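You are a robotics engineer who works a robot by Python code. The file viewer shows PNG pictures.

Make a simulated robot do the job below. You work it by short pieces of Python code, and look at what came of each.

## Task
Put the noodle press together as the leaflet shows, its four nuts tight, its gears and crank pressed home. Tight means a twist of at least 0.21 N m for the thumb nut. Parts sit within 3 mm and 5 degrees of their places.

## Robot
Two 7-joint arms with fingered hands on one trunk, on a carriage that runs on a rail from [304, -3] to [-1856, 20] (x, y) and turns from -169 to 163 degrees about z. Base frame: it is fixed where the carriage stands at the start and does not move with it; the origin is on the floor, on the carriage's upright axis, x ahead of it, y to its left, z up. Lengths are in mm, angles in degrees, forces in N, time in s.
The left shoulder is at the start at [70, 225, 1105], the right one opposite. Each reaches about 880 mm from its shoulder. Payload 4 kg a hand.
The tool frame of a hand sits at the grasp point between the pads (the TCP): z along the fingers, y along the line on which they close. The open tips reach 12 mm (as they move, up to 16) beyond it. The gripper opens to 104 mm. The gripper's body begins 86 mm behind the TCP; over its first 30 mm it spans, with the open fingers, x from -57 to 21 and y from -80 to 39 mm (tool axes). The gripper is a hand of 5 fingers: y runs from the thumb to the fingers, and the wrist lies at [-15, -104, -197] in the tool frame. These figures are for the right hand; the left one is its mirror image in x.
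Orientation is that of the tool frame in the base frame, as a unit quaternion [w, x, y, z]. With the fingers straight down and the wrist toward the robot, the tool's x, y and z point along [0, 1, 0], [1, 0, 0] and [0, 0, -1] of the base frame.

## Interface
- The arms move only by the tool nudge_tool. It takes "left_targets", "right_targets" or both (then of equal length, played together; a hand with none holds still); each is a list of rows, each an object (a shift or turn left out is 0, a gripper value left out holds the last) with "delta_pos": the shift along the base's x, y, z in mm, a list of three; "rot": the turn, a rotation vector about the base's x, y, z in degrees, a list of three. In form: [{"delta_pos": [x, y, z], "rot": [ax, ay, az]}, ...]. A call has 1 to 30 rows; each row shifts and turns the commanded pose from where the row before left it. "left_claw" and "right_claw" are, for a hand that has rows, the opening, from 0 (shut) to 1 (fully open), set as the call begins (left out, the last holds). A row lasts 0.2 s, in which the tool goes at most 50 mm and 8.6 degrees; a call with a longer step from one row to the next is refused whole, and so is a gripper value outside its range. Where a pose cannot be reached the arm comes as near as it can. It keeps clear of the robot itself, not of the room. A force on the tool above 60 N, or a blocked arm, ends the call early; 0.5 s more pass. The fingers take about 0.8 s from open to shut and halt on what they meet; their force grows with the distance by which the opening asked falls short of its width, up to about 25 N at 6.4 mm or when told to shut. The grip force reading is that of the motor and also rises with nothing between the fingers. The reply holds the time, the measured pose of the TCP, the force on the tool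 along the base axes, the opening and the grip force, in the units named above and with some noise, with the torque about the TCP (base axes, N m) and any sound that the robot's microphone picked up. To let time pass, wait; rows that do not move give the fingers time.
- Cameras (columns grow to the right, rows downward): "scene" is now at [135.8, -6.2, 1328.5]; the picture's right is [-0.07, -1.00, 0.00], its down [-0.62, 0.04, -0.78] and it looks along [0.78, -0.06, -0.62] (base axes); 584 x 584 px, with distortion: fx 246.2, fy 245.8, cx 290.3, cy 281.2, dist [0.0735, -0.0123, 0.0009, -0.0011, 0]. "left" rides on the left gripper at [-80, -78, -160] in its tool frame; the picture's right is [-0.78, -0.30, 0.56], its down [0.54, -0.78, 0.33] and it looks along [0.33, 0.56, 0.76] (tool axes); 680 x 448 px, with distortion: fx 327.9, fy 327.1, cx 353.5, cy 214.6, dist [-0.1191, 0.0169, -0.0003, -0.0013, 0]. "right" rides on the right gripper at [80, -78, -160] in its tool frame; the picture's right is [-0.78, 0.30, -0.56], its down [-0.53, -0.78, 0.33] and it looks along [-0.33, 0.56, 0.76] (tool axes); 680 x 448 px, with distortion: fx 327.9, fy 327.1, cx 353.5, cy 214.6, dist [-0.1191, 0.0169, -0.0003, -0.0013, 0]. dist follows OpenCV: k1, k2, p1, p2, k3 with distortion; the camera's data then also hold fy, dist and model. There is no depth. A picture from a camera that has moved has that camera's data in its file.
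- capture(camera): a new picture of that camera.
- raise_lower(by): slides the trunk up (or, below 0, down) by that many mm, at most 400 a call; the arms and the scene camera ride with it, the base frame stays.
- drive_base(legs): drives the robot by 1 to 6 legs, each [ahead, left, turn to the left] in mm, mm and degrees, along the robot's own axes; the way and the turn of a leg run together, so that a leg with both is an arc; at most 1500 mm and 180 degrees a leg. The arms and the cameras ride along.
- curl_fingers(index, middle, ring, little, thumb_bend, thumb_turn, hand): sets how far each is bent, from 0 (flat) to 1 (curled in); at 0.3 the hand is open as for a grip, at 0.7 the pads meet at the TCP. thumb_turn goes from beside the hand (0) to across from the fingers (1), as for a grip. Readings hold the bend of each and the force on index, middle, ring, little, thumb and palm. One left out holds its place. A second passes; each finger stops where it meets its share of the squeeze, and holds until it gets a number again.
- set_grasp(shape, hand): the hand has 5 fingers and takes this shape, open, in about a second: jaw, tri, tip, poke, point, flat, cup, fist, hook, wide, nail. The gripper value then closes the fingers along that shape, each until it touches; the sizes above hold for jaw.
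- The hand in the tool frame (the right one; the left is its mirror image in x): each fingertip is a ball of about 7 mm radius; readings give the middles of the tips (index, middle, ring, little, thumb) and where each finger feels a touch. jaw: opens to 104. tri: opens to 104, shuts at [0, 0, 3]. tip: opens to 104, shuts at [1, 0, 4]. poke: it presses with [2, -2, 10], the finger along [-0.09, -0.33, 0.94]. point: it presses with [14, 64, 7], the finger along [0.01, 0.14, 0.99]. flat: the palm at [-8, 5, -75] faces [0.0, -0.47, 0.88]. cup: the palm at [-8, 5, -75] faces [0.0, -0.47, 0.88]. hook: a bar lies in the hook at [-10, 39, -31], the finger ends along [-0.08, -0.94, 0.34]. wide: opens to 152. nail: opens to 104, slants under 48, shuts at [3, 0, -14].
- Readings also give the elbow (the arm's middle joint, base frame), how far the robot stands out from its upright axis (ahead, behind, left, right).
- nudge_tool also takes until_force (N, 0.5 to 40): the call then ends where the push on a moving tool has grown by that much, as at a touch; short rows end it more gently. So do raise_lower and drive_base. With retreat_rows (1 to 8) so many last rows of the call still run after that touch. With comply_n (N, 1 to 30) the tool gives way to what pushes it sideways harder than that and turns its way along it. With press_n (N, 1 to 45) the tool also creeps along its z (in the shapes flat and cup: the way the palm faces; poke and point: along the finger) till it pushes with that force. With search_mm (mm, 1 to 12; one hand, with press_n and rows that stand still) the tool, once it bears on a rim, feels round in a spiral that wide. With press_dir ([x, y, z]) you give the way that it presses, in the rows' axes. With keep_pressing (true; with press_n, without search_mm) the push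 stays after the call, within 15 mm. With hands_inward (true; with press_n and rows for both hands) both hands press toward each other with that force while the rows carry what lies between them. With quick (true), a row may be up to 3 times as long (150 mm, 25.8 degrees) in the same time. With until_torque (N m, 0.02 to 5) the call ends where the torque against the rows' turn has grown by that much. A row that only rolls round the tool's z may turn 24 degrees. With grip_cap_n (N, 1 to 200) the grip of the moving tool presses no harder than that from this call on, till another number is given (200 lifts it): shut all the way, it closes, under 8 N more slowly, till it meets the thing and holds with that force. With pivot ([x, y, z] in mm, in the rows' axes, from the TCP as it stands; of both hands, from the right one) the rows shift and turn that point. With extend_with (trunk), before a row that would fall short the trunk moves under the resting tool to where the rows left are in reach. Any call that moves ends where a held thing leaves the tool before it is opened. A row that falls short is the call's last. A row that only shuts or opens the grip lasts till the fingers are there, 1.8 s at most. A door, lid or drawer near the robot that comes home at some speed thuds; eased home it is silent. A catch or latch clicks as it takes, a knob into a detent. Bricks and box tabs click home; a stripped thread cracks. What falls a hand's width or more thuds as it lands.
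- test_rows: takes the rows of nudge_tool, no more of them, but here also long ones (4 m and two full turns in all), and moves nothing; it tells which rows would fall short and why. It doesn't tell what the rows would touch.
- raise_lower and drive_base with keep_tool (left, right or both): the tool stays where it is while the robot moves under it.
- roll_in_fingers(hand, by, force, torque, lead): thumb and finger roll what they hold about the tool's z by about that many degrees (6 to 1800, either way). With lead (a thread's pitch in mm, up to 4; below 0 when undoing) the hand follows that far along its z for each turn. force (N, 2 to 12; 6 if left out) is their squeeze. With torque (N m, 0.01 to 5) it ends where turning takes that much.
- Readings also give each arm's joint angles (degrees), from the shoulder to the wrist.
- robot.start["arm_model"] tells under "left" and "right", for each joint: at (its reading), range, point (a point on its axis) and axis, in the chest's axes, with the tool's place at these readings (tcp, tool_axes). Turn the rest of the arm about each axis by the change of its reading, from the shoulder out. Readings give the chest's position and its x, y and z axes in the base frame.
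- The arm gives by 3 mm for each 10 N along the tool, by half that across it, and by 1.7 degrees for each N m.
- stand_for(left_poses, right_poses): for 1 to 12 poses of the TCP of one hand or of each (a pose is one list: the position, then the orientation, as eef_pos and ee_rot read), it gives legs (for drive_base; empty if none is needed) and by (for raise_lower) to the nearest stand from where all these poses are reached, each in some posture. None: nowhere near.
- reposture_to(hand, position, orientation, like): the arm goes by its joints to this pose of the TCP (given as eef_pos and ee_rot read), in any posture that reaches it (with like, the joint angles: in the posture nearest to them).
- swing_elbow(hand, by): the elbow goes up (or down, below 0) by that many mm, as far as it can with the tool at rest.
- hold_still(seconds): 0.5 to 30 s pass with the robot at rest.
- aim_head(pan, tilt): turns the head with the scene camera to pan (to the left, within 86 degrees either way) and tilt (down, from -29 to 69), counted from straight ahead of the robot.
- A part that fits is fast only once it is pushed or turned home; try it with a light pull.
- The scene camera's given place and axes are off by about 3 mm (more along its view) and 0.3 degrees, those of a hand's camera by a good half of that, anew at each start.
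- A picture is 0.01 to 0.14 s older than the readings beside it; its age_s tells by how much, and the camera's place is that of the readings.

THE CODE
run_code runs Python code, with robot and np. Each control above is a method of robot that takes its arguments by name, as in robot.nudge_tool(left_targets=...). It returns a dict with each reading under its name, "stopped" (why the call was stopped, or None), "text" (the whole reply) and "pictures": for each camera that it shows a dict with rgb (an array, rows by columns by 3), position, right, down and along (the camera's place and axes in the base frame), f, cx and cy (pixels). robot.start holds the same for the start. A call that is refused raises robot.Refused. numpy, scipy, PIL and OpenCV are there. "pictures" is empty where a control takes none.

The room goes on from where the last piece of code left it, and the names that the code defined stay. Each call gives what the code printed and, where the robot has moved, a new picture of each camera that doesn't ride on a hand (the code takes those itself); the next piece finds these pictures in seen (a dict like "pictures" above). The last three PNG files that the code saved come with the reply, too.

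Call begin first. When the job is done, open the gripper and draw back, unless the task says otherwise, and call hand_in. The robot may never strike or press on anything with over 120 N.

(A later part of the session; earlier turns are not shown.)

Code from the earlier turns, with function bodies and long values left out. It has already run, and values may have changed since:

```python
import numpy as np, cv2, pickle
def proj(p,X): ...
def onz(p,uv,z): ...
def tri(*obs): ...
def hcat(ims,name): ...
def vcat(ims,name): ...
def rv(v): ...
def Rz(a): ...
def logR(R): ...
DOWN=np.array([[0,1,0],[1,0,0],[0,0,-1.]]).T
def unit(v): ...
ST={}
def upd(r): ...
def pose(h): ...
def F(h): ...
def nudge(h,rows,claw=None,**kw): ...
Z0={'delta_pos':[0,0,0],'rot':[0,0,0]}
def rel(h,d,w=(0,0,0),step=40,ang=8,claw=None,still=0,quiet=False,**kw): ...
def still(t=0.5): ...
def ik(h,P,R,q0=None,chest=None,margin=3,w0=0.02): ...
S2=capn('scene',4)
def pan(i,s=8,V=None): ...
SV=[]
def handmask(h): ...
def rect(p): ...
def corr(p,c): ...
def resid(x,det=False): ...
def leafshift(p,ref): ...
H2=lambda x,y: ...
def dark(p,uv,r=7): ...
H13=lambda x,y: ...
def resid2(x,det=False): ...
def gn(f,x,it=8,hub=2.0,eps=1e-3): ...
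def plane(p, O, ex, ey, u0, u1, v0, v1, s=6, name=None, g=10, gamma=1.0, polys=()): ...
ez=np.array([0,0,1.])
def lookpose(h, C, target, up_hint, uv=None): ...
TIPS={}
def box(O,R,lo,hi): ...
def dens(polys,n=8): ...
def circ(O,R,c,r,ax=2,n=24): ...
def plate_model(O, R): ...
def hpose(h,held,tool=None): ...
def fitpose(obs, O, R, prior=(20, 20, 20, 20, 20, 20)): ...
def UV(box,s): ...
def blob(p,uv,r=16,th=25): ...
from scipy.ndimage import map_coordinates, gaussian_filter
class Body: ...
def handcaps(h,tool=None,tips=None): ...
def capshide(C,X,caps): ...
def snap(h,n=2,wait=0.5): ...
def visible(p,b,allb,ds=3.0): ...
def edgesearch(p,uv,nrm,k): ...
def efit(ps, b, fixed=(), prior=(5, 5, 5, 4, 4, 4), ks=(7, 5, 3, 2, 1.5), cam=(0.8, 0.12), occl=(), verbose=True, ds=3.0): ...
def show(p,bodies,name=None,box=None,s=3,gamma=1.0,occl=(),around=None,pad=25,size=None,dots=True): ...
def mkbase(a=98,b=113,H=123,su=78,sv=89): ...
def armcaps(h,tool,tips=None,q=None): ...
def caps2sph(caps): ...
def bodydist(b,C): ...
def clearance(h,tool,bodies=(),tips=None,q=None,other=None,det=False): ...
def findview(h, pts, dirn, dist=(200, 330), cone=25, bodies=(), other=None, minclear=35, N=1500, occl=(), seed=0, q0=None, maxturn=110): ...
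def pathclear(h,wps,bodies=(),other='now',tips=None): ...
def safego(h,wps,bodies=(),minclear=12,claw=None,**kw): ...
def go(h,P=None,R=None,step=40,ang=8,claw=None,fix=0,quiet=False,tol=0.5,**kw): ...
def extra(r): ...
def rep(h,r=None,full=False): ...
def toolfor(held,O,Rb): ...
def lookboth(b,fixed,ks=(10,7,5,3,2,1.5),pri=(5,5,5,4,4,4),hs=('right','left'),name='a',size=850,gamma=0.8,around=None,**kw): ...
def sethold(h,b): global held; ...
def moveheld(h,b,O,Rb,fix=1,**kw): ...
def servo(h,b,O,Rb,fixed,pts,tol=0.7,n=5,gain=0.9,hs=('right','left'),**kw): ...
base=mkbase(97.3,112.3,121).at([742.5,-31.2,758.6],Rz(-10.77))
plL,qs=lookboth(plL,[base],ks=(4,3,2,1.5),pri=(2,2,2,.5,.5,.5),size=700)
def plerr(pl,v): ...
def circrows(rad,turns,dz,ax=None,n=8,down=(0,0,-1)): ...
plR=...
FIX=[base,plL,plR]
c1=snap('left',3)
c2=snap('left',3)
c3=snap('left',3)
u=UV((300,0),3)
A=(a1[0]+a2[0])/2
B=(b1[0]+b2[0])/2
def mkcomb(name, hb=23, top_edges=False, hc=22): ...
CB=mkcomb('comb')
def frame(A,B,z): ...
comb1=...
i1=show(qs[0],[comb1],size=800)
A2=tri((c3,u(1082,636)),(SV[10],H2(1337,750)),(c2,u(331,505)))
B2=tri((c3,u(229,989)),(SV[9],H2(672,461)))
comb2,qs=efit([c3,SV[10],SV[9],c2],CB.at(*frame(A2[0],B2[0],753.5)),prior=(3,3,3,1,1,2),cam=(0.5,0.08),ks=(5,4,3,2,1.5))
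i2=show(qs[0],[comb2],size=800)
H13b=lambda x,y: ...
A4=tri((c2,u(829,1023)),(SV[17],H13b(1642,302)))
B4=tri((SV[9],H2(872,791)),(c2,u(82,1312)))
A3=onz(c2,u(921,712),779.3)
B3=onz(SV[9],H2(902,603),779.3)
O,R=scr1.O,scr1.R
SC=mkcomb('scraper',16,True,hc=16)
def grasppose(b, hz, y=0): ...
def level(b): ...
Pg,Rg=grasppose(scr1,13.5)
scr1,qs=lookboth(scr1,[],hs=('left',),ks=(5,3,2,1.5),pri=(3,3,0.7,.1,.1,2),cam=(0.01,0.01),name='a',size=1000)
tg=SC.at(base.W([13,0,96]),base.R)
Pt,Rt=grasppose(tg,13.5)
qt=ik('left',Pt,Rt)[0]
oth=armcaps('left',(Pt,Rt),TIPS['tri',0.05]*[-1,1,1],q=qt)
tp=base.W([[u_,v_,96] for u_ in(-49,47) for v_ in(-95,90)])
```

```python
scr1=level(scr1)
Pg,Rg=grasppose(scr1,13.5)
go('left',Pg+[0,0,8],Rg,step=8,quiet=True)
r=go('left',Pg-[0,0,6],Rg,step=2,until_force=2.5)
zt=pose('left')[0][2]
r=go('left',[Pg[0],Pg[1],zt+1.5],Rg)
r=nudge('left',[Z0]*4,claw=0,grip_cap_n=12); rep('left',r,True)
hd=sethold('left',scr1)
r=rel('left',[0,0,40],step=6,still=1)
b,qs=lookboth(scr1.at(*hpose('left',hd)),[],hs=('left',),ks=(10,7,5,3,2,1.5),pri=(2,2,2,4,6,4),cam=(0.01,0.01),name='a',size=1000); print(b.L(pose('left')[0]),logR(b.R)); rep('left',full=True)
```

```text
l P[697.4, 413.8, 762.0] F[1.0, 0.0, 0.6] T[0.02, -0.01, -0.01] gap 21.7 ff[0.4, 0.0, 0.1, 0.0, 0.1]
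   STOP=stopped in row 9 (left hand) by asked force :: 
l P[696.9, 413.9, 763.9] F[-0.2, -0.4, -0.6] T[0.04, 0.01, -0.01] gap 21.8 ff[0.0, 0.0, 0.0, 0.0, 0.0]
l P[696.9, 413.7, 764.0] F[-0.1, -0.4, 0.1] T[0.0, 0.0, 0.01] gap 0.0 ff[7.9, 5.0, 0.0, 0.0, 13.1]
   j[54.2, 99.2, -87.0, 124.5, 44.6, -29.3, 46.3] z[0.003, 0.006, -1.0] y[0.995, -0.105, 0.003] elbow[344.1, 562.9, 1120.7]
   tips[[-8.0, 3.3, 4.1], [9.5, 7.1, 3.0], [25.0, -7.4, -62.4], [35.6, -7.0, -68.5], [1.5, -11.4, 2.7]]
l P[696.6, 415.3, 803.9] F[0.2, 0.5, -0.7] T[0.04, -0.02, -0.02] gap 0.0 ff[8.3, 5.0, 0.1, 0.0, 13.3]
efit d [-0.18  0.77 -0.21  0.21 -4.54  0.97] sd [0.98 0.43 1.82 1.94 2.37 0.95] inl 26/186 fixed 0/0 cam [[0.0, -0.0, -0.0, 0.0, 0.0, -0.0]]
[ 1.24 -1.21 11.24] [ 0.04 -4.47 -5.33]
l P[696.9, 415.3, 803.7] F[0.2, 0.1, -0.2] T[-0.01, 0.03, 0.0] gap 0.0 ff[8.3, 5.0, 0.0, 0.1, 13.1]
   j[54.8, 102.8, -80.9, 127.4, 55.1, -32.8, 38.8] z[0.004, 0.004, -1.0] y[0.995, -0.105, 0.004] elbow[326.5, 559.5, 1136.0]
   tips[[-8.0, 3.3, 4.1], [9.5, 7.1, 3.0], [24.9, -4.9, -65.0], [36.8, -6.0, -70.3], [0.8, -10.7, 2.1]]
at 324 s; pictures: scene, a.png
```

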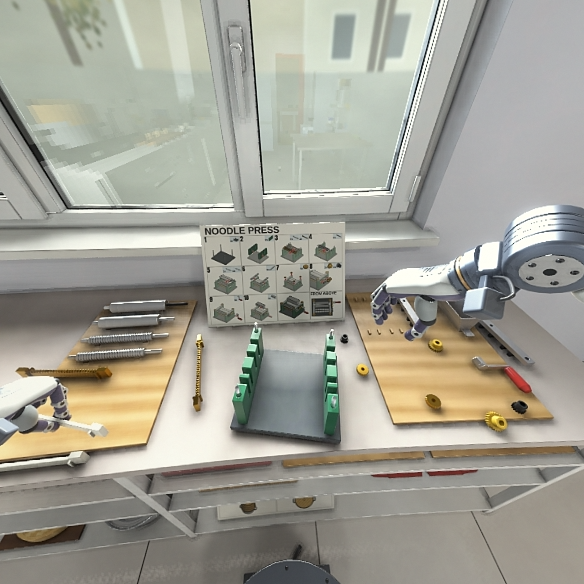

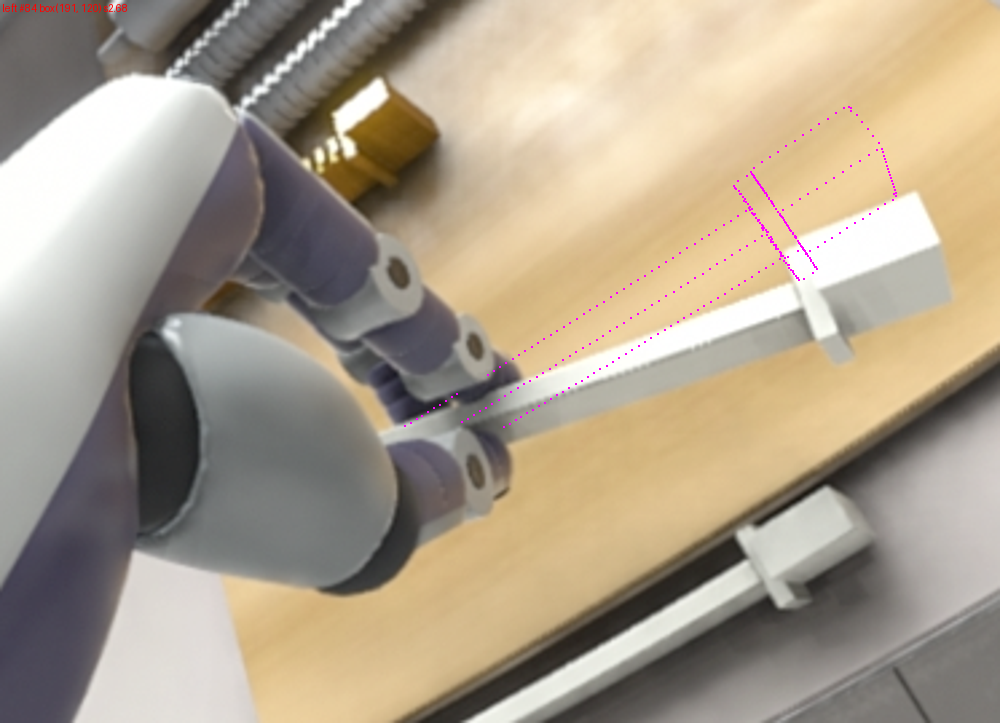

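```python
def edgemap(p):
    if 'em' not in p:
        lg=gaussian_filter(np.sqrt(p['rgb'].astype(np.float32)+6),(0.9,0.9,0))
        gx=np.gradient(lg,axis=1); gy=np.gradient(lg,axis=0); p['em']=(gx,gy)
    return p['em']
def coarse(ps,b,sig,pivot=(0,0,0),fixed=(),N=500,rounds=5,seed=0):
    # cross-entropy search on edge strength; sig: spread of (shift, turn) in body axes
    rng=np.random.default_rng(seed); pv=np.array(pivot,float); sam=[visible(p,b,[b]+list(fixed),4.0) for p in ps]
    def mk(x): R=b.R@rv(x[3:]); return b.at(b.W(pv)+b.R@x[:3]-R@pv,R)
    def score(x,w):
        bb=mk(x); s=0
        for p,(Xl,Tl) in zip(ps,sam):
            if len(Xl)<3: continue
            gx,gy=edgemap(p); uv=proj(p,bb.W(Xl)); t=proj(p,bb.W(Xl+.2*Tl))-uv; t/=np.linalg.norm(t,axis=1)[:,None]+1e-9; n=np.stack([-t[:,1],t[:,0]],1); best=0
            for o in np.arange(-w,w+.1,1.5):
                q=np.round(uv+o*n).astype(int); q[:,0]=q[:,0].clip(0,gx.shape[1]-1); q[:,1]=q[:,1].clip(0,gx.shape[0]-1)
                a=np.linalg.norm(gx[q[:,1],q[:,0]]*n[:,:1]+gy[q[:,1],q[:,0]]*n[:,1:],axis=1); c=np.linalg.norm(gx[q[:,1],q[:,0]]*t[:,:1]+gy[q[:,1],q[:,0]]*t[:,1:],axis=1)
                best=np.maximum(best,np.clip(a-1.5*c,0,0.35))
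            s+=best.sum()
        return s
    m=np.zeros(6); C=np.diag(np.array(sig,float)**2)
    for k in range(rounds):
        X=rng.multivariate_normal(m,C,N if k==0 else N//3); X[0]=m; w=[4.5,3,3,1.5,1.5,0,0][k]
        sc=np.array([score(x,w) for x in X]); el=X[np.argsort(-sc)[:14]]; m=el[:6].mean(0); C=np.cov(el.T)*1.0+np.diag((np.array(sig)*0.07)**2)
    print('coarse',np.round(m,1))
    return mk(m)
b0=scr1.at(*hpose('left',hd)); q=SV[-1]
b=coarse([q],b0,(2,1,1,3,4,9),pivot=(0,0,8))
b,qs=efit([q],b,prior=(2,2,2,4,6,4),cam=(.01,.01),ks=(4,3,2,1.5)); show(qs[0],[b],'a',size=900); print(b.L(pose('left')[0]),logR(b.R))
```

```text
coarse [ -1.6   0.5  -1.    2.9   2.8 -10.7]
efit d [-1.57 -0.79  0.23 -1.77  1.11 -0.  ] sd [0.63 0.32 1.46 0.93 0.82 0.46] inl 135/150 fixed 0/0 cam [[-0.0, -0.0, 0.0, 0.0, -0.0, 0.0]]
[ 2.75 -0.11 12.18] [  1.4    3.94 -16.92]
at 324 s; pictures: a.png
```

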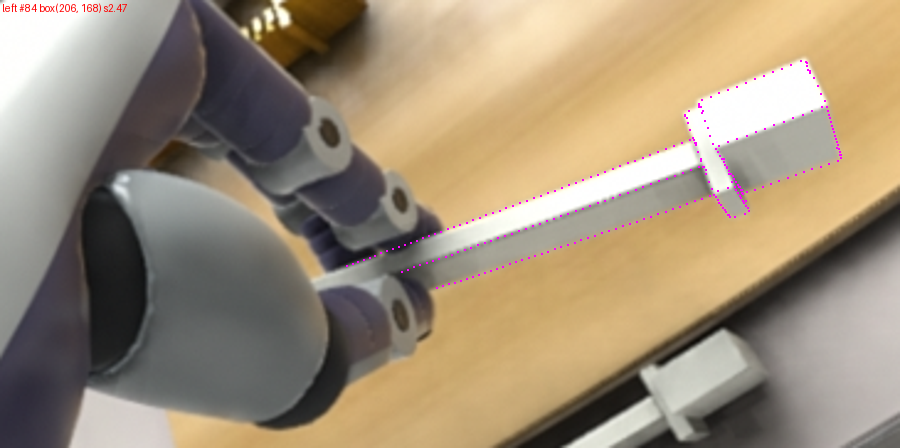

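```python
hd=sethold('left',b)
oth=[]
for u_ in(47,-49):
  for z_ in(110,36):
    Pt,Rt=toolfor(hd,base.W([u_,0,z_]),base.R); oth+=armcaps('left',(Pt,Rt),q=ik('left',Pt,Rt)[0])
Pt,Rt=toolfor(hd,base.W([47,0,112]),base.R)
tp=base.W([[u_,v_,96] for u_ in(-49,47) for v_ in(-95,)]+[[47,85,100]])
vw=findview('right',tp,base.R@[0.45,-0.65,0.65],dist=(210,340),cone=35,bodies=FIX,other=oth,N=5000,minclear=45)
safego('left',[([710,380,920],pose('left')[1]),(Pt+[0,60,45],Rt),(Pt,Rt)],FIX)
safego('right',[([820,-230,950],vw[1]),vw],FIX); VR=vw
b,qs=lookboth(b.at(*hpose('left',hd)),FIX,ks=(7,5,3,2,1.5),pri=(3,3,3,3,3,3),size=850)
def berr(b,u_,z=92): print('ends',np.round(base.L(b.W([[0,-89,0],[0,89,0]]))-[[u_,-89.2,z],[u_,88.8,z]],1).tolist(),'rot',np.round(logR(base.R.T@b.R),1))
berr(b,47)
```

```text
view [ 831. -216.  898.] rot [ 6. 64.  5.] cam [ 940. -153. 1047.] q [  90.   29.  -95.   57.  111. -107.   27.] {}
path {'leftparts': 28.2, 'base': 46.9, 'plate': 58.1, 'other': 53.4} ikerr 0.0 q [  73.   16.  -79.  115.   35. -103.   87.]
path {} ikerr 0.0 q [  89.   29.  -93.   56.  110. -108.   27.]
efit d [-0.03 -1.31 -2.41 -2.78  0.65  0.15] sd [0.25 0.15 0.36 0.23 0.74 0.18] inl 204/333 fixed 384/611 cam [[0.7, 1.4, 0.1, -0.1, -0.0, 0.0], [0.4, -0.5, 0.7, 0.0, -0.0, -0.1]]
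ends [[5.1, 2.4, 24.2], [4.8, 2.2, 15.3]] rot [-2.9  0.8  0.1]
at 333 s; pictures: scene, a.png
```

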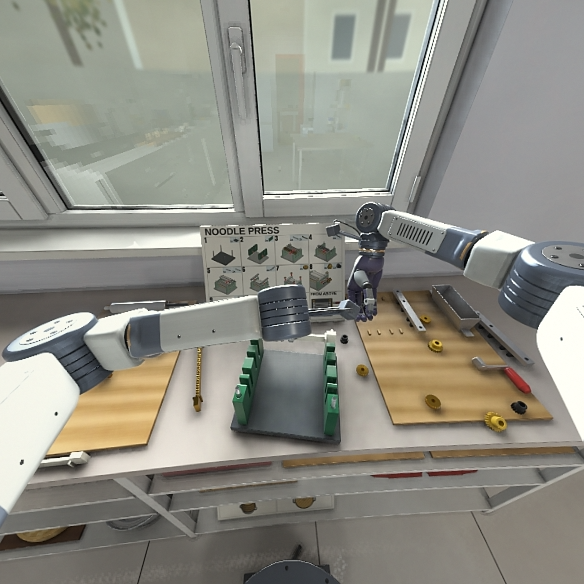

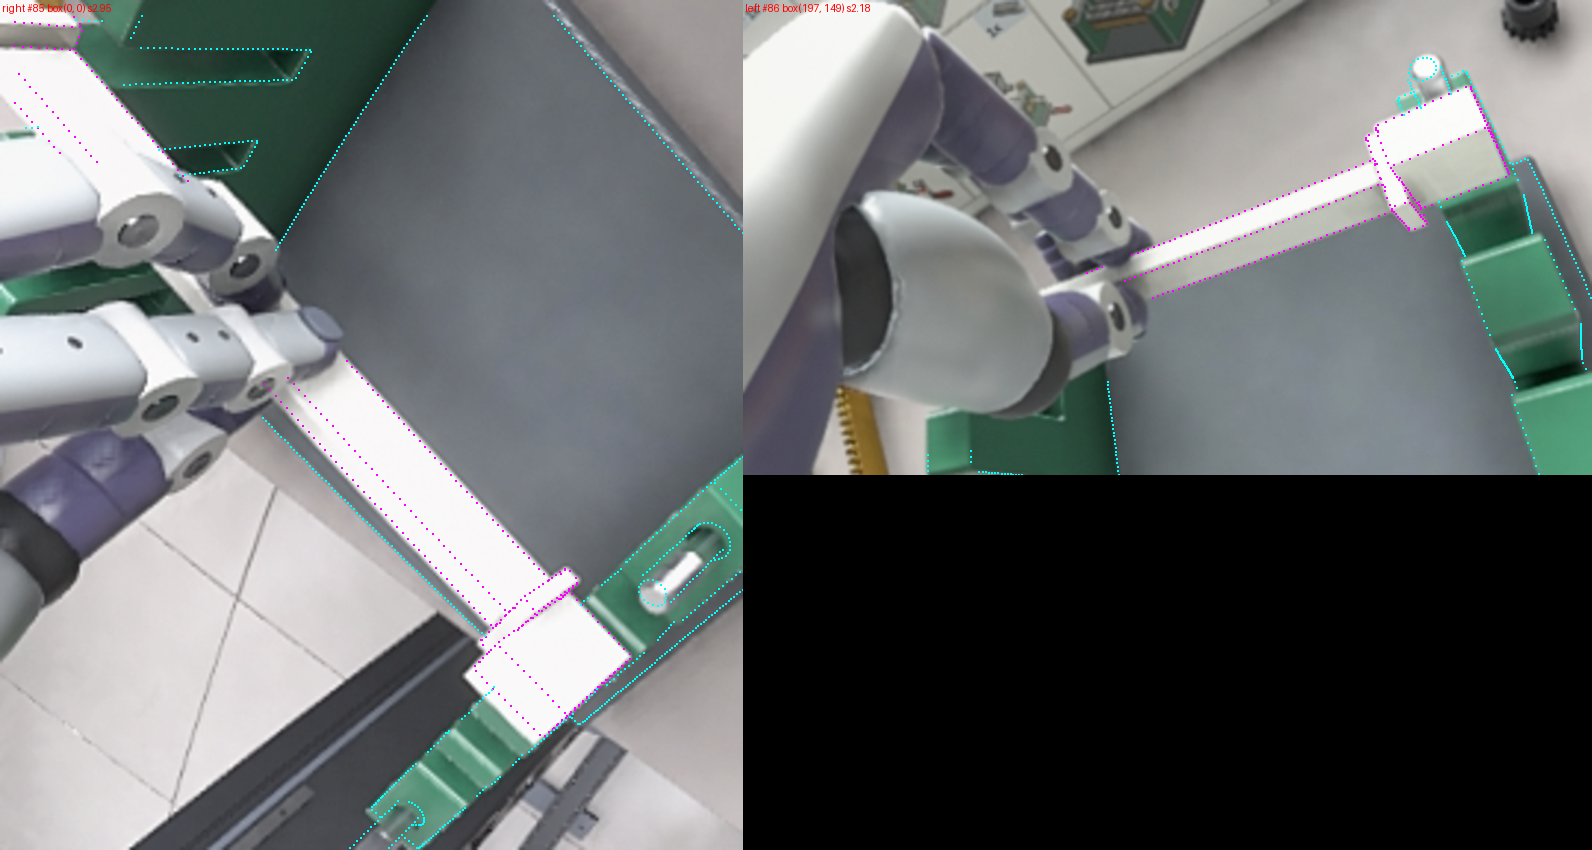

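```python
VC=(base.L(plL.O)[1]+base.L(plR.O)[1])/2
EB=[[0,-89,0],[0,89,0]]
b=moveheld('left',b,base.W([47,VC,92+9]),base.R,step=6,ang=2,fix=0)
b,qs=lookboth(b,FIX,ks=(6,4,3,2,1.5),pri=(3,3,3,2,2,2),name=None); berr(b,47)
b=servo('left',b,base.W([47,VC,92+3]),base.R,FIX,EB,tol=0.6,gain=0.75,n=6,pri=(2,2,2,1,1,1),size=850); rep('left')
```

```text
efit d [ 0.53  1.43  1.31  1.23 -0.34  0.42] sd [0.24 0.14 0.35 0.23 0.7  0.17] inl 238/372 fixed 411/653 cam [[0.7, 1.4, 0.1, -0.1, -0.0, 0.0], [0.4, -0.2, 0.5, 0.0, -0.0, -0.0]]
ends [[-2.7, 0.2, 7.7], [-4.5, 0.1, 10.6]] rot [ 0.9 -0.5  0.6]
cmd [ 2.7 -0.5 -4.6] [-0.6  0.5 -0.4] read [ 2.9  1.  -3.8] [-0.5  0.6 -0.5] err [[-1.0, 0.1, 0.8], [-1.6, 0.1, 2.3]] rot [0.5 0.  0.2]
cmd [ 1.  -0.2 -1.1] [-0.4  0.1 -0.1] read [ 0.  -1.1 -2.5] [0. 0. 0.] err [[-0.9, -0.5, -3.7], [-3.0, -0.6, -1.1]] rot [ 0.8 -0.7  0.7]
cmd [1.7 0.2 1.8] [-0.5  0.6 -0.5] read [1.2 0.1 2.3] [-0.9  0.6 -0.5] err [[-0.4, -0.9, 3.7], [0.1, -0.9, 1.2]] rot [-0.8 -0.3 -0.2]
cmd [ 0.3  0.5 -1.8] [0.6 0.1 0.1] read [ 0.7  1.  -1. ] [ 0.8 -0.   0. ] err [[0.1, 0.5, 4.1], [0.6, 0.5, 0.8]] rot [-1.1 -0.3 -0.1]
cmd [-0.3 -0.5 -1.8] [0.8 0.  0.1] read [-0.2  0.1 -0.7] [0.6 0.2 0.2] err [[0.1, 0.3, 4.5], [0.0, 0.3, 0.9]] rot [-1.1 -0.1  0. ]
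cmd [-0.1 -0.4 -2. ] [ 0.9 -0.1 -0. ] read [-0.2 -0.5 -0.4] [ 1.1 -0.3 -0.1] err [[-0.3, 0.0, 4.1], [0.2, -0.0, 1.3]] rot [-0.9 -0.3 -0.2]
l P[791.3, -40.2, 867.1] F[-0.7, 0.2, 6.6] T[-0.03, 0.01, 0.04] gap 0.0 ff[7.4, 6.3, 0.0, 0.1, 13.9]
at 341 s; pictures: scene, a.png
```

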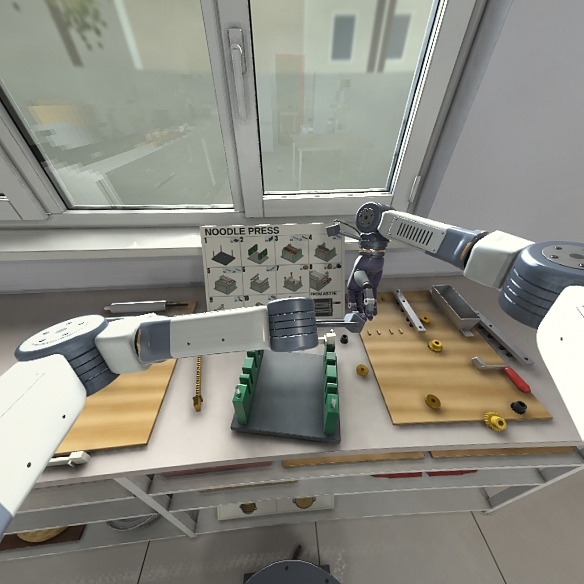

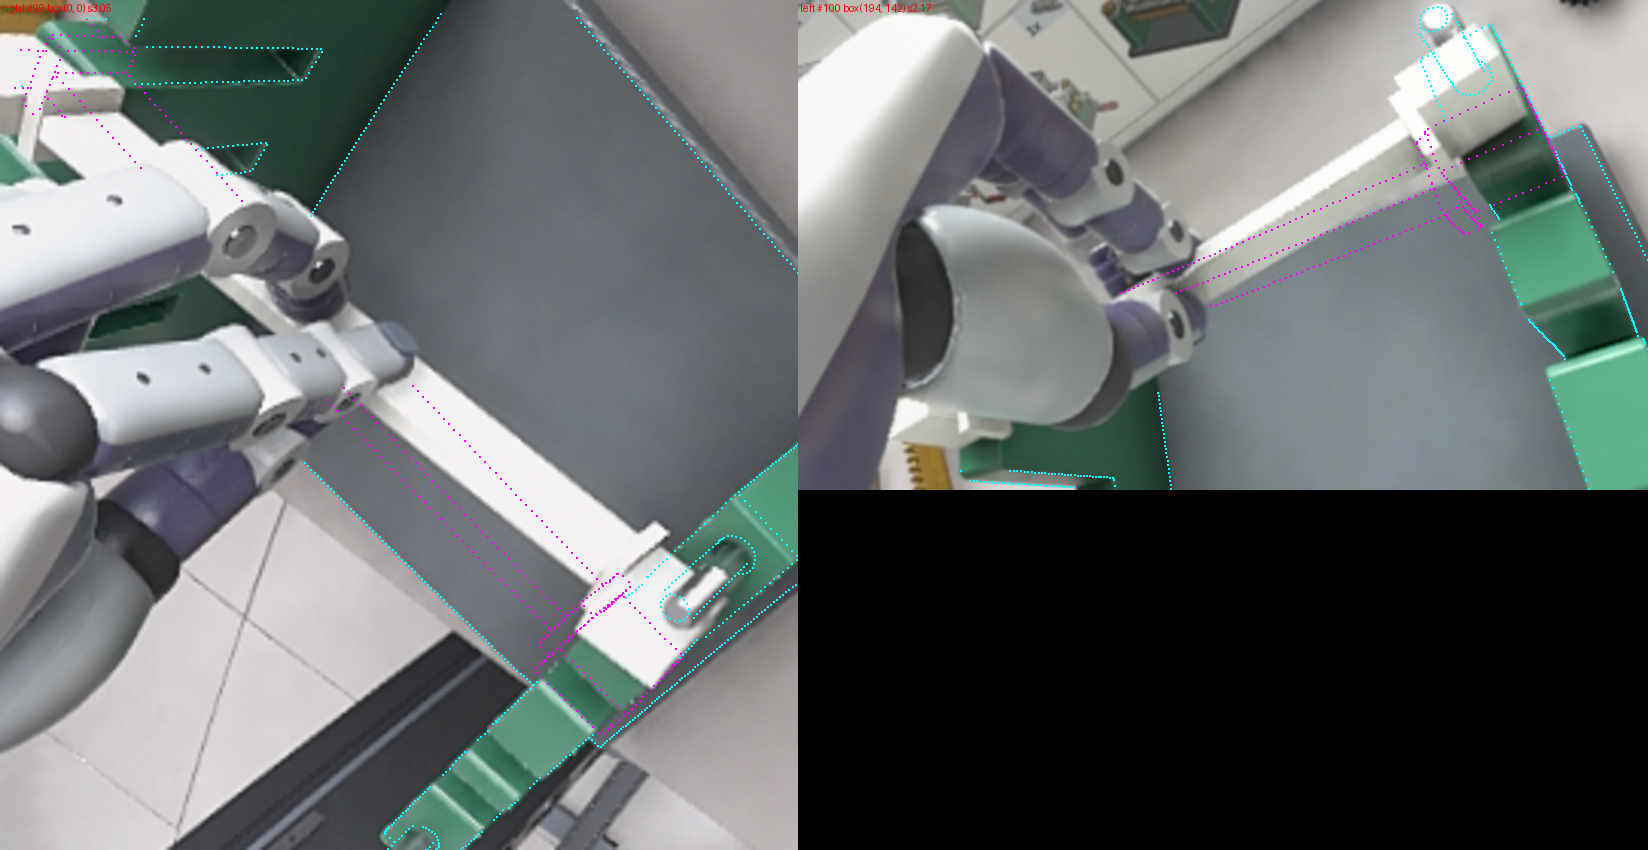

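```python
hd=sethold('left',b)
r=rel('left',[0,0,14],step=4,still=1); rep('left',full=True)
still(0.5); ps=[snap('right',2,0),snap('left',2,0)]
b=coarse(ps,b.at(*hpose('left',hd)),(2,1,2,3,4,8),pivot=(0,0,8),fixed=FIX)
b,qs=efit(ps,b,FIX,prior=(2,2,2,3,4,3),ks=(4,3,2,1.5)); hcat([show(q,[b]+FIX,size=800,pad=40) for q in qs],'a'); berr(b,47); print(b.L(pose('left')[0]))
for k in range(4):
    still(0.5); print(ST['left_fingertips'][0],ST['left_fingertips'][1],ST['left_fingertips'][4],ST['left_finger forces'],ST['left_bend'])
```

```text
l P[790.4, -38.6, 878.9] F[0.3, 0.0, -0.5] T[-0.01, 0.0, 0.0] gap 0.0 ff[6.8, 6.6, 0.0, 0.0, 13.4]
l P[790.4, -38.6, 878.9] F[0.3, 0.0, -0.5] T[-0.01, 0.0, 0.0] gap 0.0 ff[6.8, 6.6, 0.0, 0.0, 13.4]
   j[72.3, 14.4, -79.5, 113.6, 34.2, -104.4, 84.7] z[0.072, 0.037, -0.997] y[0.997, -0.02, 0.072] elbow[691.8, 284.2, 1005.9]
   tips[[-9.4, 2.2, 3.9], [10.8, 7.9, 4.7], [24.8, -4.6, -64.1], [36.8, -6.0, -70.3], [-0.7, -8.3, 2.6]]
coarse [ 2.9 -0.3 -1.2  1.2 -1.6  5.7]
efit d [-0.94  0.24 -1.82  0.4   5.12  0.39] sd [0.25 0.15 0.36 0.25 0.85 0.18] inl 193/321 fixed 432/675 cam [[0.5, 0.7, 0.0, -0.0, -0.1, 0.1], [0.2, 0.0, 0.2, -0.0, -0.0, -0.1]]
ends [[10.1, 1.7, 13.1], [-8.2, 0.8, 15.4]] rot [0.6 3.6 5.9]
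[-0.27  0.57 13.88]
[-9.4, 2.2, 3.9] [9.1, 8.3, 3.5] [-0.7, -8.3, 2.6] [6.7, 6.6, 0.0, 0.0, 13.4, 0.0] [0.68, 0.7, 1.0, 1.0, 0.69, 1.0]
[-9.4, 2.2, 3.9] [9.1, 8.3, 3.5] [-0.7, -8.3, 2.6] [6.8, 6.6, 0.1, 0.1, 13.4, 0.0] [0.68, 0.7, 1.0, 1.0, 0.69, 1.0]
[-9.4, 2.2, 3.9] [9.1, 8.3, 3.5] [-0.7, -8.3, 2.6] [6.7, 6.7, 0.1, 0.0, 13.4, 0.1] [0.68, 0.7, 1.0, 1.0, 0.69, 1.0]
[-9.4, 2.2, 3.9] [9.1, 8.3, 3.5] [-0.7, -8.3, 2.6] [6.7, 6.5, 0.0, 0.0, 13.4, 0.1] [0.68, 0.7, 1.0, 1.0, 0.69, 1.0]
at 344 s; pictures: scene, a.png
```

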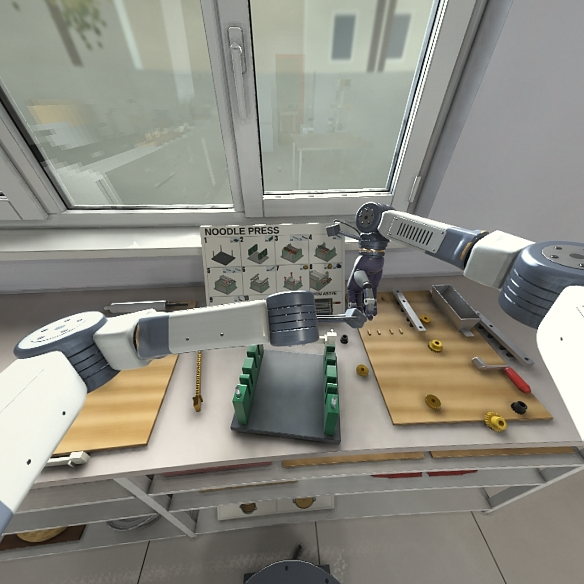

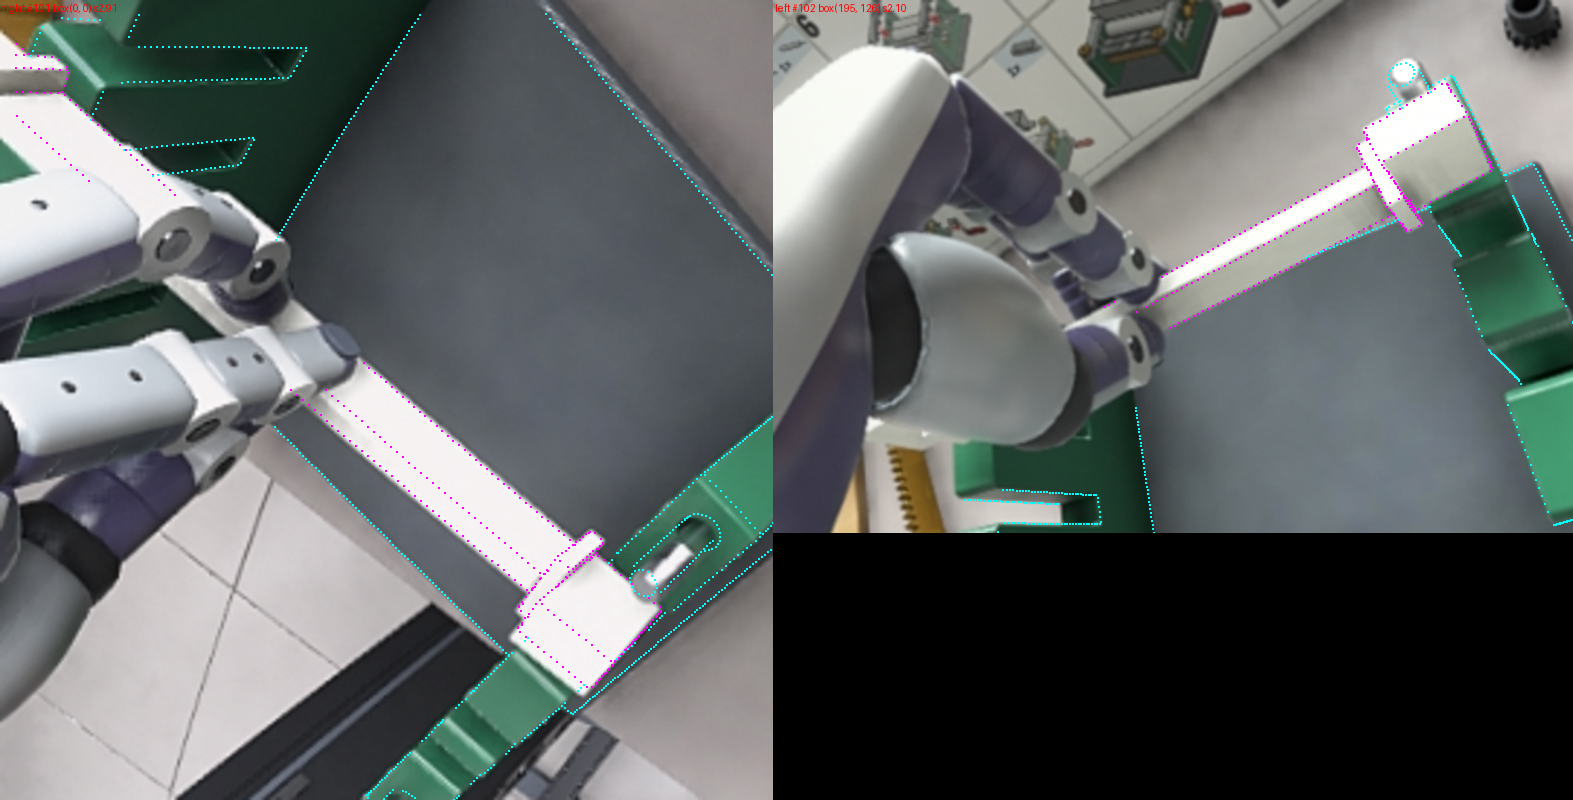

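```python
vs=[SV[i] for i in (58,59,78,79,80,85,86,101,102)]
occ=[b]
def stud(H=121): return Body('stud').cyl(2,[0,0,0],4,93,H-1,(0,0)).circ(2,[0,0,H],3.1)
bp=Body('basep'); bp.boxes=base.boxes; bp.segs=base.segs; bp=bp.at(base.O,base.R)
for it in range(2):
    plL,_=efit(vs,plL,[plR],prior=(2,2,.01,.01,.01,.5),ks=(2,1.5),cam=(0.7,0.1),verbose=False,occl=[base])
    plR,qs=efit(vs,plR,[plL],prior=(2,2,.01,.01,.01,.5),ks=(2,1.5),cam=(0.7,0.1),verbose=False,occl=[base])
print(base.L(plL.O),logR(base.R.T@plL.R),base.L(plR.O),logR(base.R.T@plR.R))
ims=[]
for u_ in(-78,78):
    for v_ in(-89,89):
        s1,_=efit(qs,stud().at(base.W([u_,v_,0]),base.R),[],prior=(2,2,2,.01,.01,.01),ks=(3,2,1.5),cam=(0.15,0.02),verbose=False,occl=[plL,plR],ds=1.5)
        print(u_,v_,base.L(s1.O))
bp2,_=efit(qs,bp,[],prior=(2,2,2,.01,.01,.5),ks=(3,2,1.5),cam=(0.15,0.02),occl=[plL,plR]); print(base.L(bp2.O))
```

```text
[-0.12 89.99 92.04] [-0.15 -0.03  0.24] [ -0.3  -89.49  92.21] [-0.18  0.01  0.31]
-78 -89 [-77.62 -89.7    0.18]
-78 89 [-77.7   90.03   0.15]
78 -89 [ 78.22 -89.87   0.01]
78 89 [79.02 89.38 -0.57]
efit d [ 0.02 -1.86 -1.82 -0.    0.    0.06] sd [0.12 0.12 0.26 0.01 0.01 0.07] inl 744/1122 fixed 0/0 cam [[0.1, 0.0, -0.0, -0.0, 0.0, -0.0], [0.0, 0.0, 0.0, -0.0, 0.0, -0.0], [-0.0, 0.1, -0.0, -0.0, -0.0, -0.0], [-0.0, 0.0, 0.0, -0.0, -0.0, 0.0], [-0.0, -0.0, 0.0, -0.0, -0.0, -0.0], [-0.1, 0.0, 0.0, -0.0, -0.0, -0.0], [-0.0, 0.0, 0.0, -0.0, -0.0, 0.0], [-0.1, 0.0, 0.0, -0.0, -0.0, -0.0], [-0.0, 0.0, 0.0, 0.0, -0.0, 0.0]]
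[ 0.02 -1.86 -1.82]
at 344 s; pictures: none, as the robot has not moved
```

```python
BO,BR=base.W([0.25,0,0]),base.R
def mkbase2():
    B=Body('base'); B.box([-98,-113,-14],[98,113,0],False)
    for x in(-78,78):
        for y in(-89.8,89.8): B.cyl(2,[x,y,0],4,0,120,(0,0)); B.circ(2,[x,y,121],3.1)
    return B
base=mkbase2().at(BO,BR); FIX=[base,plL,plR]; VC=(base.L(plL.O)[1]+base.L(plR.O)[1])/2
def inl(qs,b,fixed):
    n=0;m=0
    for q in qs:
        Xl,Tl=visible(q,b,[b]+list(fixed))
        if len(Xl)<3: continue
        uv=proj(q,b.W(Xl)); t=proj(q,b.W(Xl+Tl*.2))-uv; t/=np.linalg.norm(t,axis=1)[:,None]+1e-9
        d,w=edgesearch(q,uv,np.stack([-t[:,1],t[:,0]],1),2); n+=((np.abs(d)<1.0)&(w>0.3)).sum(); m+=len(d)
    return n/max(m,1)
def track(b,fixed,hs=('right','left'),sig=(2,1,2,3,4,8),pivot=(0,0,8),pri=(2,2,2,2,2,2),minin=0.55,name='a',size=800,force=False,around=None,pad=40,cam=(0.8,0.12),wait=0.5):
    if wait: still(wait)
    ps=[snap(h,2,0) for h in hs]
    if not fixed: cam=(0.01,0.01)
    b1,qs=efit(ps,b,fixed,prior=pri,ks=(6,4,3,2,1.5),verbose=False,cam=cam); s1=inl(qs,b1,fixed)
    if s1<minin or force:
        b2=coarse(ps,b,sig,pivot,fixed); b2,q2=efit(ps,b2,fixed,prior=pri,ks=(4,3,2,1.5),verbose=False,cam=cam); s2=inl(q2,b2,fixed); print('inliers %.2f, after search %.2f'%(s1,s2))
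        if s2>s1: b1,qs,s1=b2,q2,s2
    if name: hcat([show(q,[b1]+list(fixed),size=size,gamma=0.85,pad=pad,around=around) for q in qs],name)
    b1.score=s1; b1.qs=qs
    return b1
def servo(h,b,O,Rb,fixed,pts,tol=0.7,n=5,gain=0.75,tolz=2.5,axes=(0,1),tolrot=2.5,**kw):
    O=np.array(O,float); other=[a for a in range(3) if a not in axes]
    for i in range(n+1):
        el=(b.W(pts)-(np.array(pts)@Rb.T+O))@base.R
        if np.abs(el[:,list(axes)]).max()<tol and np.abs(el[:,other]).max()<tolz and np.abs(logR(Rb.T@b.R)).max()<tolrot: b.ok=True; return b
        if i==n: break
        hd=sethold(h,b); P0,R0=pose(h); P,R=toolfor(hd,O,Rb); d=(P-P0); w=logR(R@R0.T)
        g=gain if np.linalg.norm(d)<4 else 0.9; d=d*g; w=w*g
        r=rel(h,d,w,step=4,ang=1.5,quiet=True,until_force=4)
        b=track(b.at(*hpose(h,hd)),fixed,**kw)
        e=(b.W(pts)-(np.array(pts)@Rb.T+O))@base.R
        print('cmd',np.round(d,1),np.round(w,1),'err',np.round(e,1).tolist(),'rot',np.round(logR(Rb.T@b.R),1),'inl %.2f'%b.score,'F',np.round(F(h),1))
        if r['stopped'] or b.score<kw.get('minin',0.55)-0.1: print('servo halted'); break
    b.ok=False; return b
b=servo('left',b,base.W([47,VC,92+5]),base.R,FIX,EB,tol=0.7,n=6); rep('left')
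```

```text
cmd [-1.4 -0.3 -8.3] [-1.1 -3.1 -5.3] err [[-0.4, 0.1, -2.1], [-0.1, 0.1, 0.1]] rot [ 0.7  0.5 -0.1] inl 0.70 F [0.3 0.1 0. ]
l P[789.0, -41.5, 869.1] F[0.3, 0.1, 0.0] T[0.0, -0.03, 0.01] gap 0.0 ff[6.7, 6.8, 0.0, 0.0, 13.7]
at 347 s; pictures: scene, a.png
```

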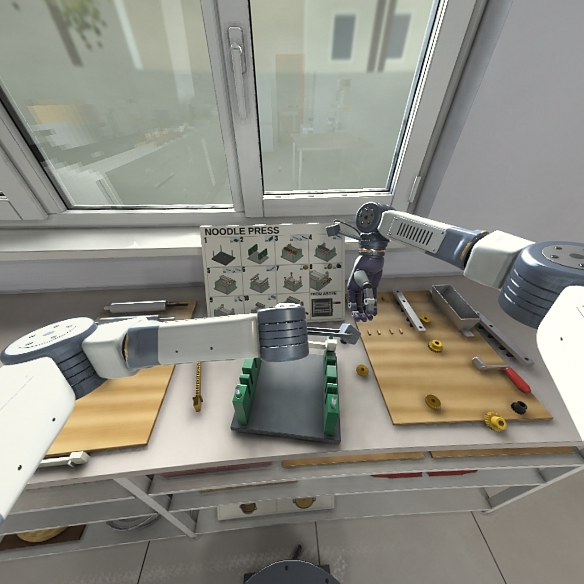

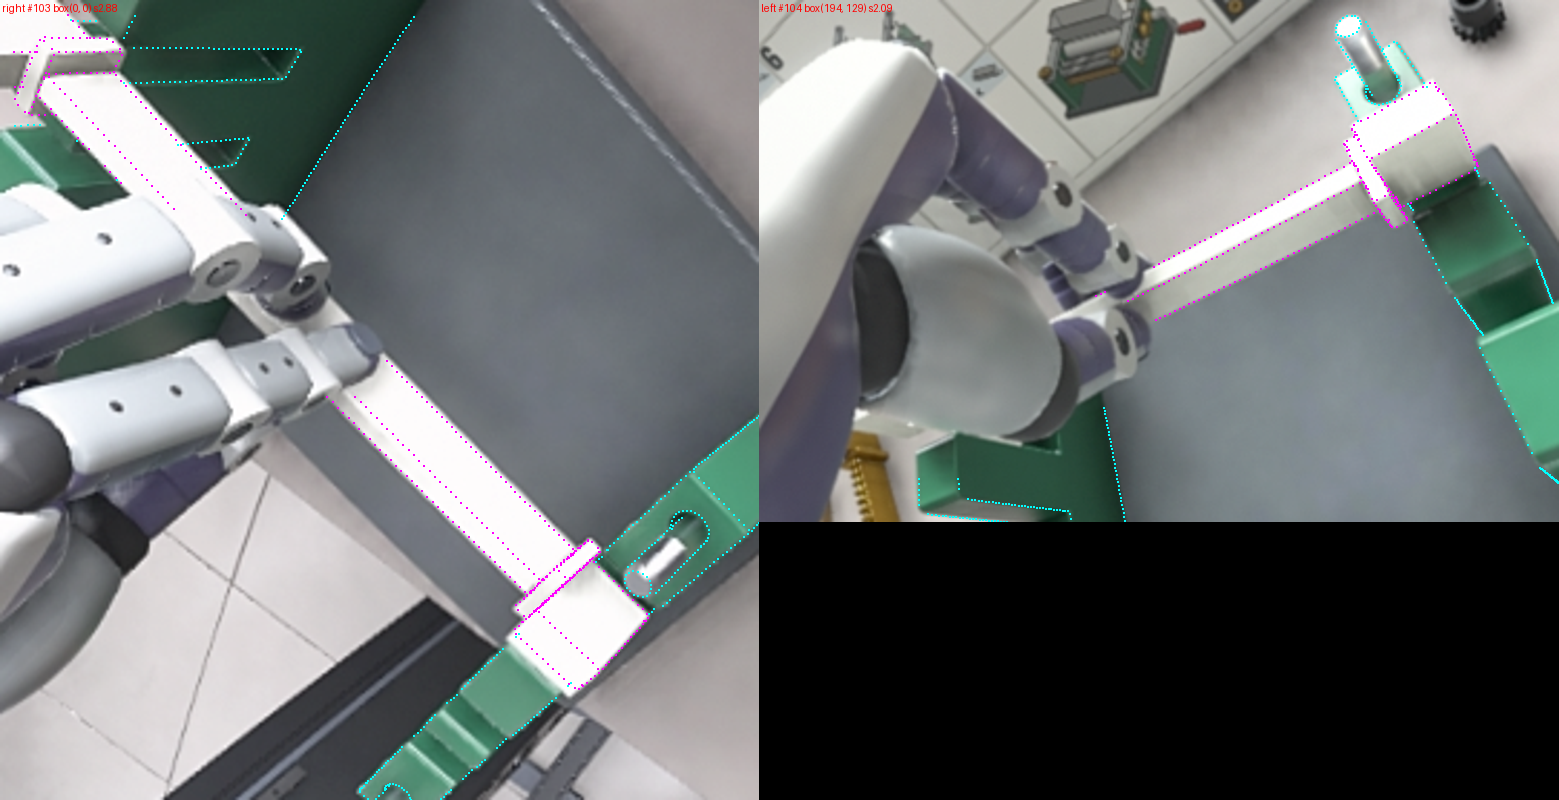

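```python
def berr(b,u_,z=92): print('ends',np.round(base.L(b.W([[0,-89,0],[0,89,0]]))-[[u_,VC-89,z],[u_,VC+89,z]],1).tolist(),'rot',np.round(logR(base.R.T@b.R),1),'inl %.2f'%getattr(b,'score',0))
hd=sethold('left',b)
r=rel('left',[0,0,-16],step=2,until_force=2.5)
b=track(b.at(*hpose('left',hd)),FIX); berr(b,47); rep('left')
```

```text
l P[789.5, -39.9, 859.9] F[-0.7, -0.2, -0.1] T[0.02, 0.04, 0.0] gap 0.0 ff[6.2, 7.1, 0.0, 0.0, 14.1]
   STOP=stopped in row 6 (left hand) by asked force :: 
ends [[-0.6, 1.0, -9.8], [0.4, 0.8, -0.1]] rot [ 3.1  1.4 -0.3] inl 0.69
l P[789.8, -40.0, 860.1] F[-2.5, 0.1, 0.0] T[0.04, 0.04, -0.02] gap 0.0 ff[5.8, 7.0, 0.0, 0.1, 14.4]
at 349 s; pictures: scene, a.png
```

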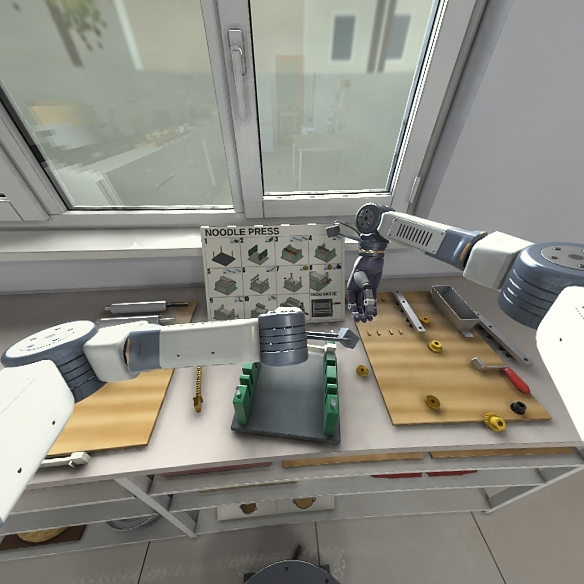

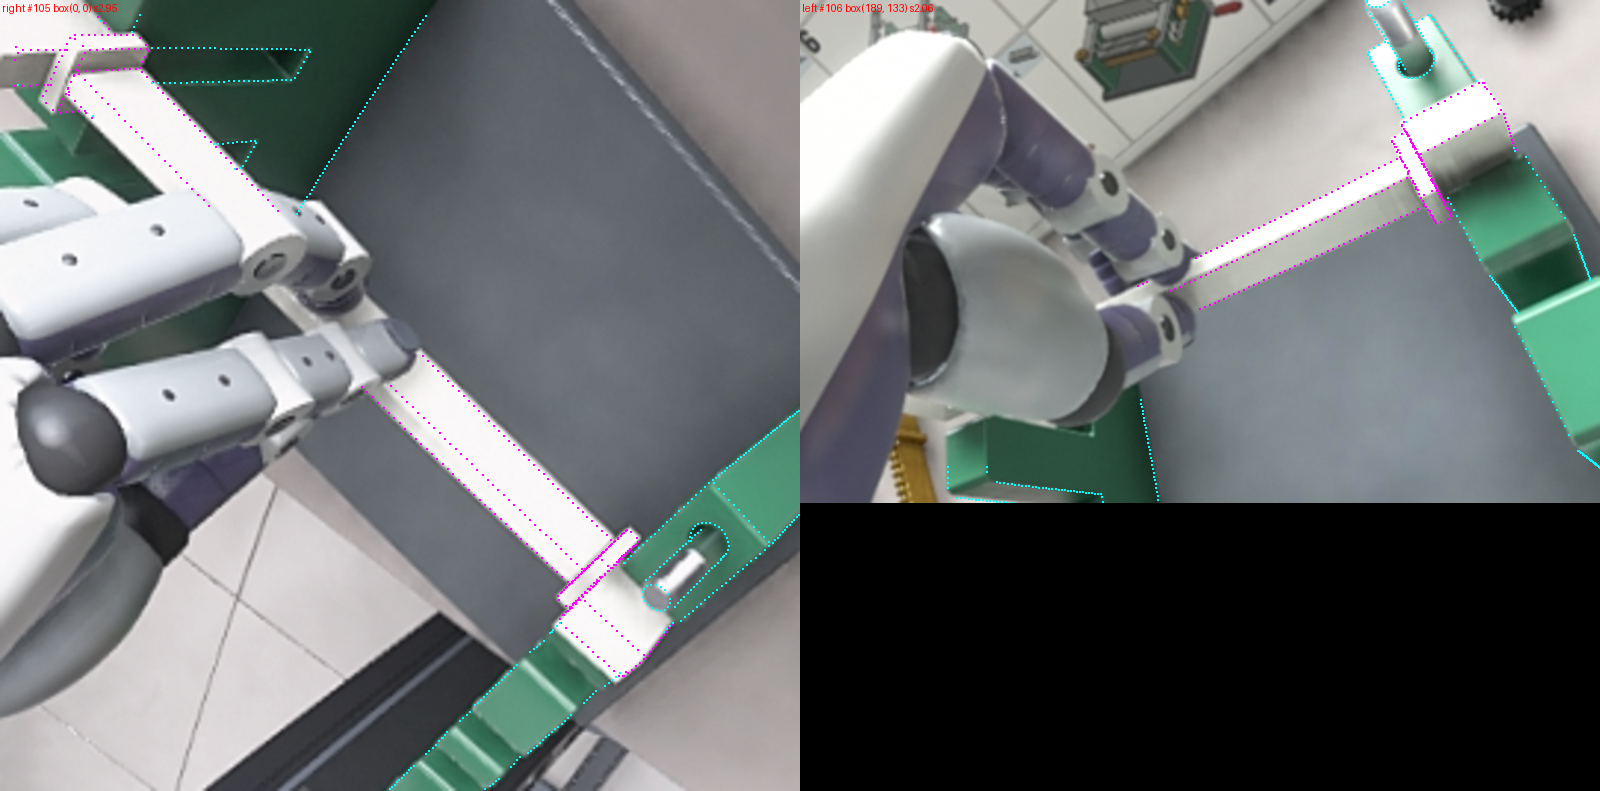

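```python
U,Vv=base.R[:,0],base.R[:,1]
hd=sethold('left',b)
r=rel('left',-Vv*2.0+U*0.3,step=0.7,until_force=3)
r=rel('left',[0,0,-10],step=2,until_force=3)
b=track(b.at(*hpose('left',hd)),FIX); berr(b,47); rep('left')
```

```text
l P[788.6, -42.2, 859.8] F[-0.3, 1.5, -1.4] T[0.03, -0.01, -0.03] gap 0.0 ff[5.5, 7.4, 0.1, 0.1, 13.3]
l P[791.1, -42.2, 854.7] F[-1.1, -0.4, 0.2] T[0.05, 0.02, -0.01] gap 0.0 ff[5.1, 7.1, 0.0, 0.0, 13.4]
   STOP=stopped in row 5 (left hand) by asked force :: 
ends [[0.4, 1.6, -22.6], [2.4, -0.0, 1.3]] rot [ 7.7  1.3 -0.5] inl 0.66
l P[791.4, -42.2, 854.8] F[-1.2, 0.1, 0.4] T[0.0, -0.02, -0.04] gap 0.0 ff[5.4, 7.0, 0.0, 0.0, 13.1]
at 352 s; pictures: scene, a.png
```

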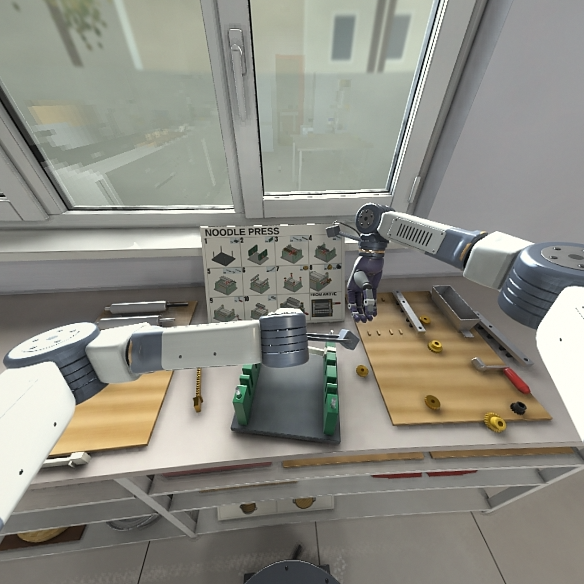

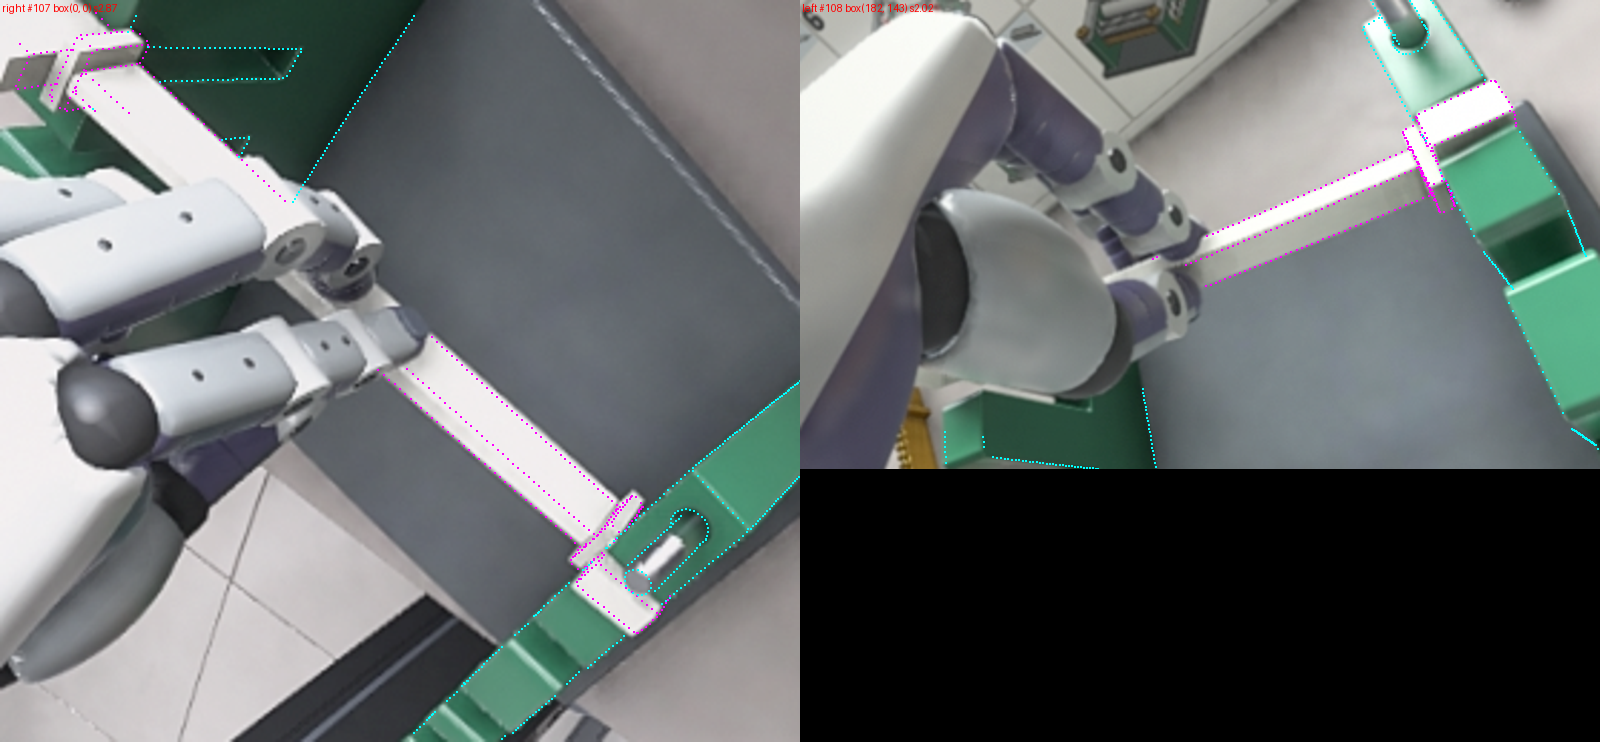

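```python
hcat([show(SV[i],[b],box=(0,0,80,70),s=7,dots=False,gamma=0.8) for i in(103,105,107)],'a')
```

```text
at 352 s; pictures: a.png
```

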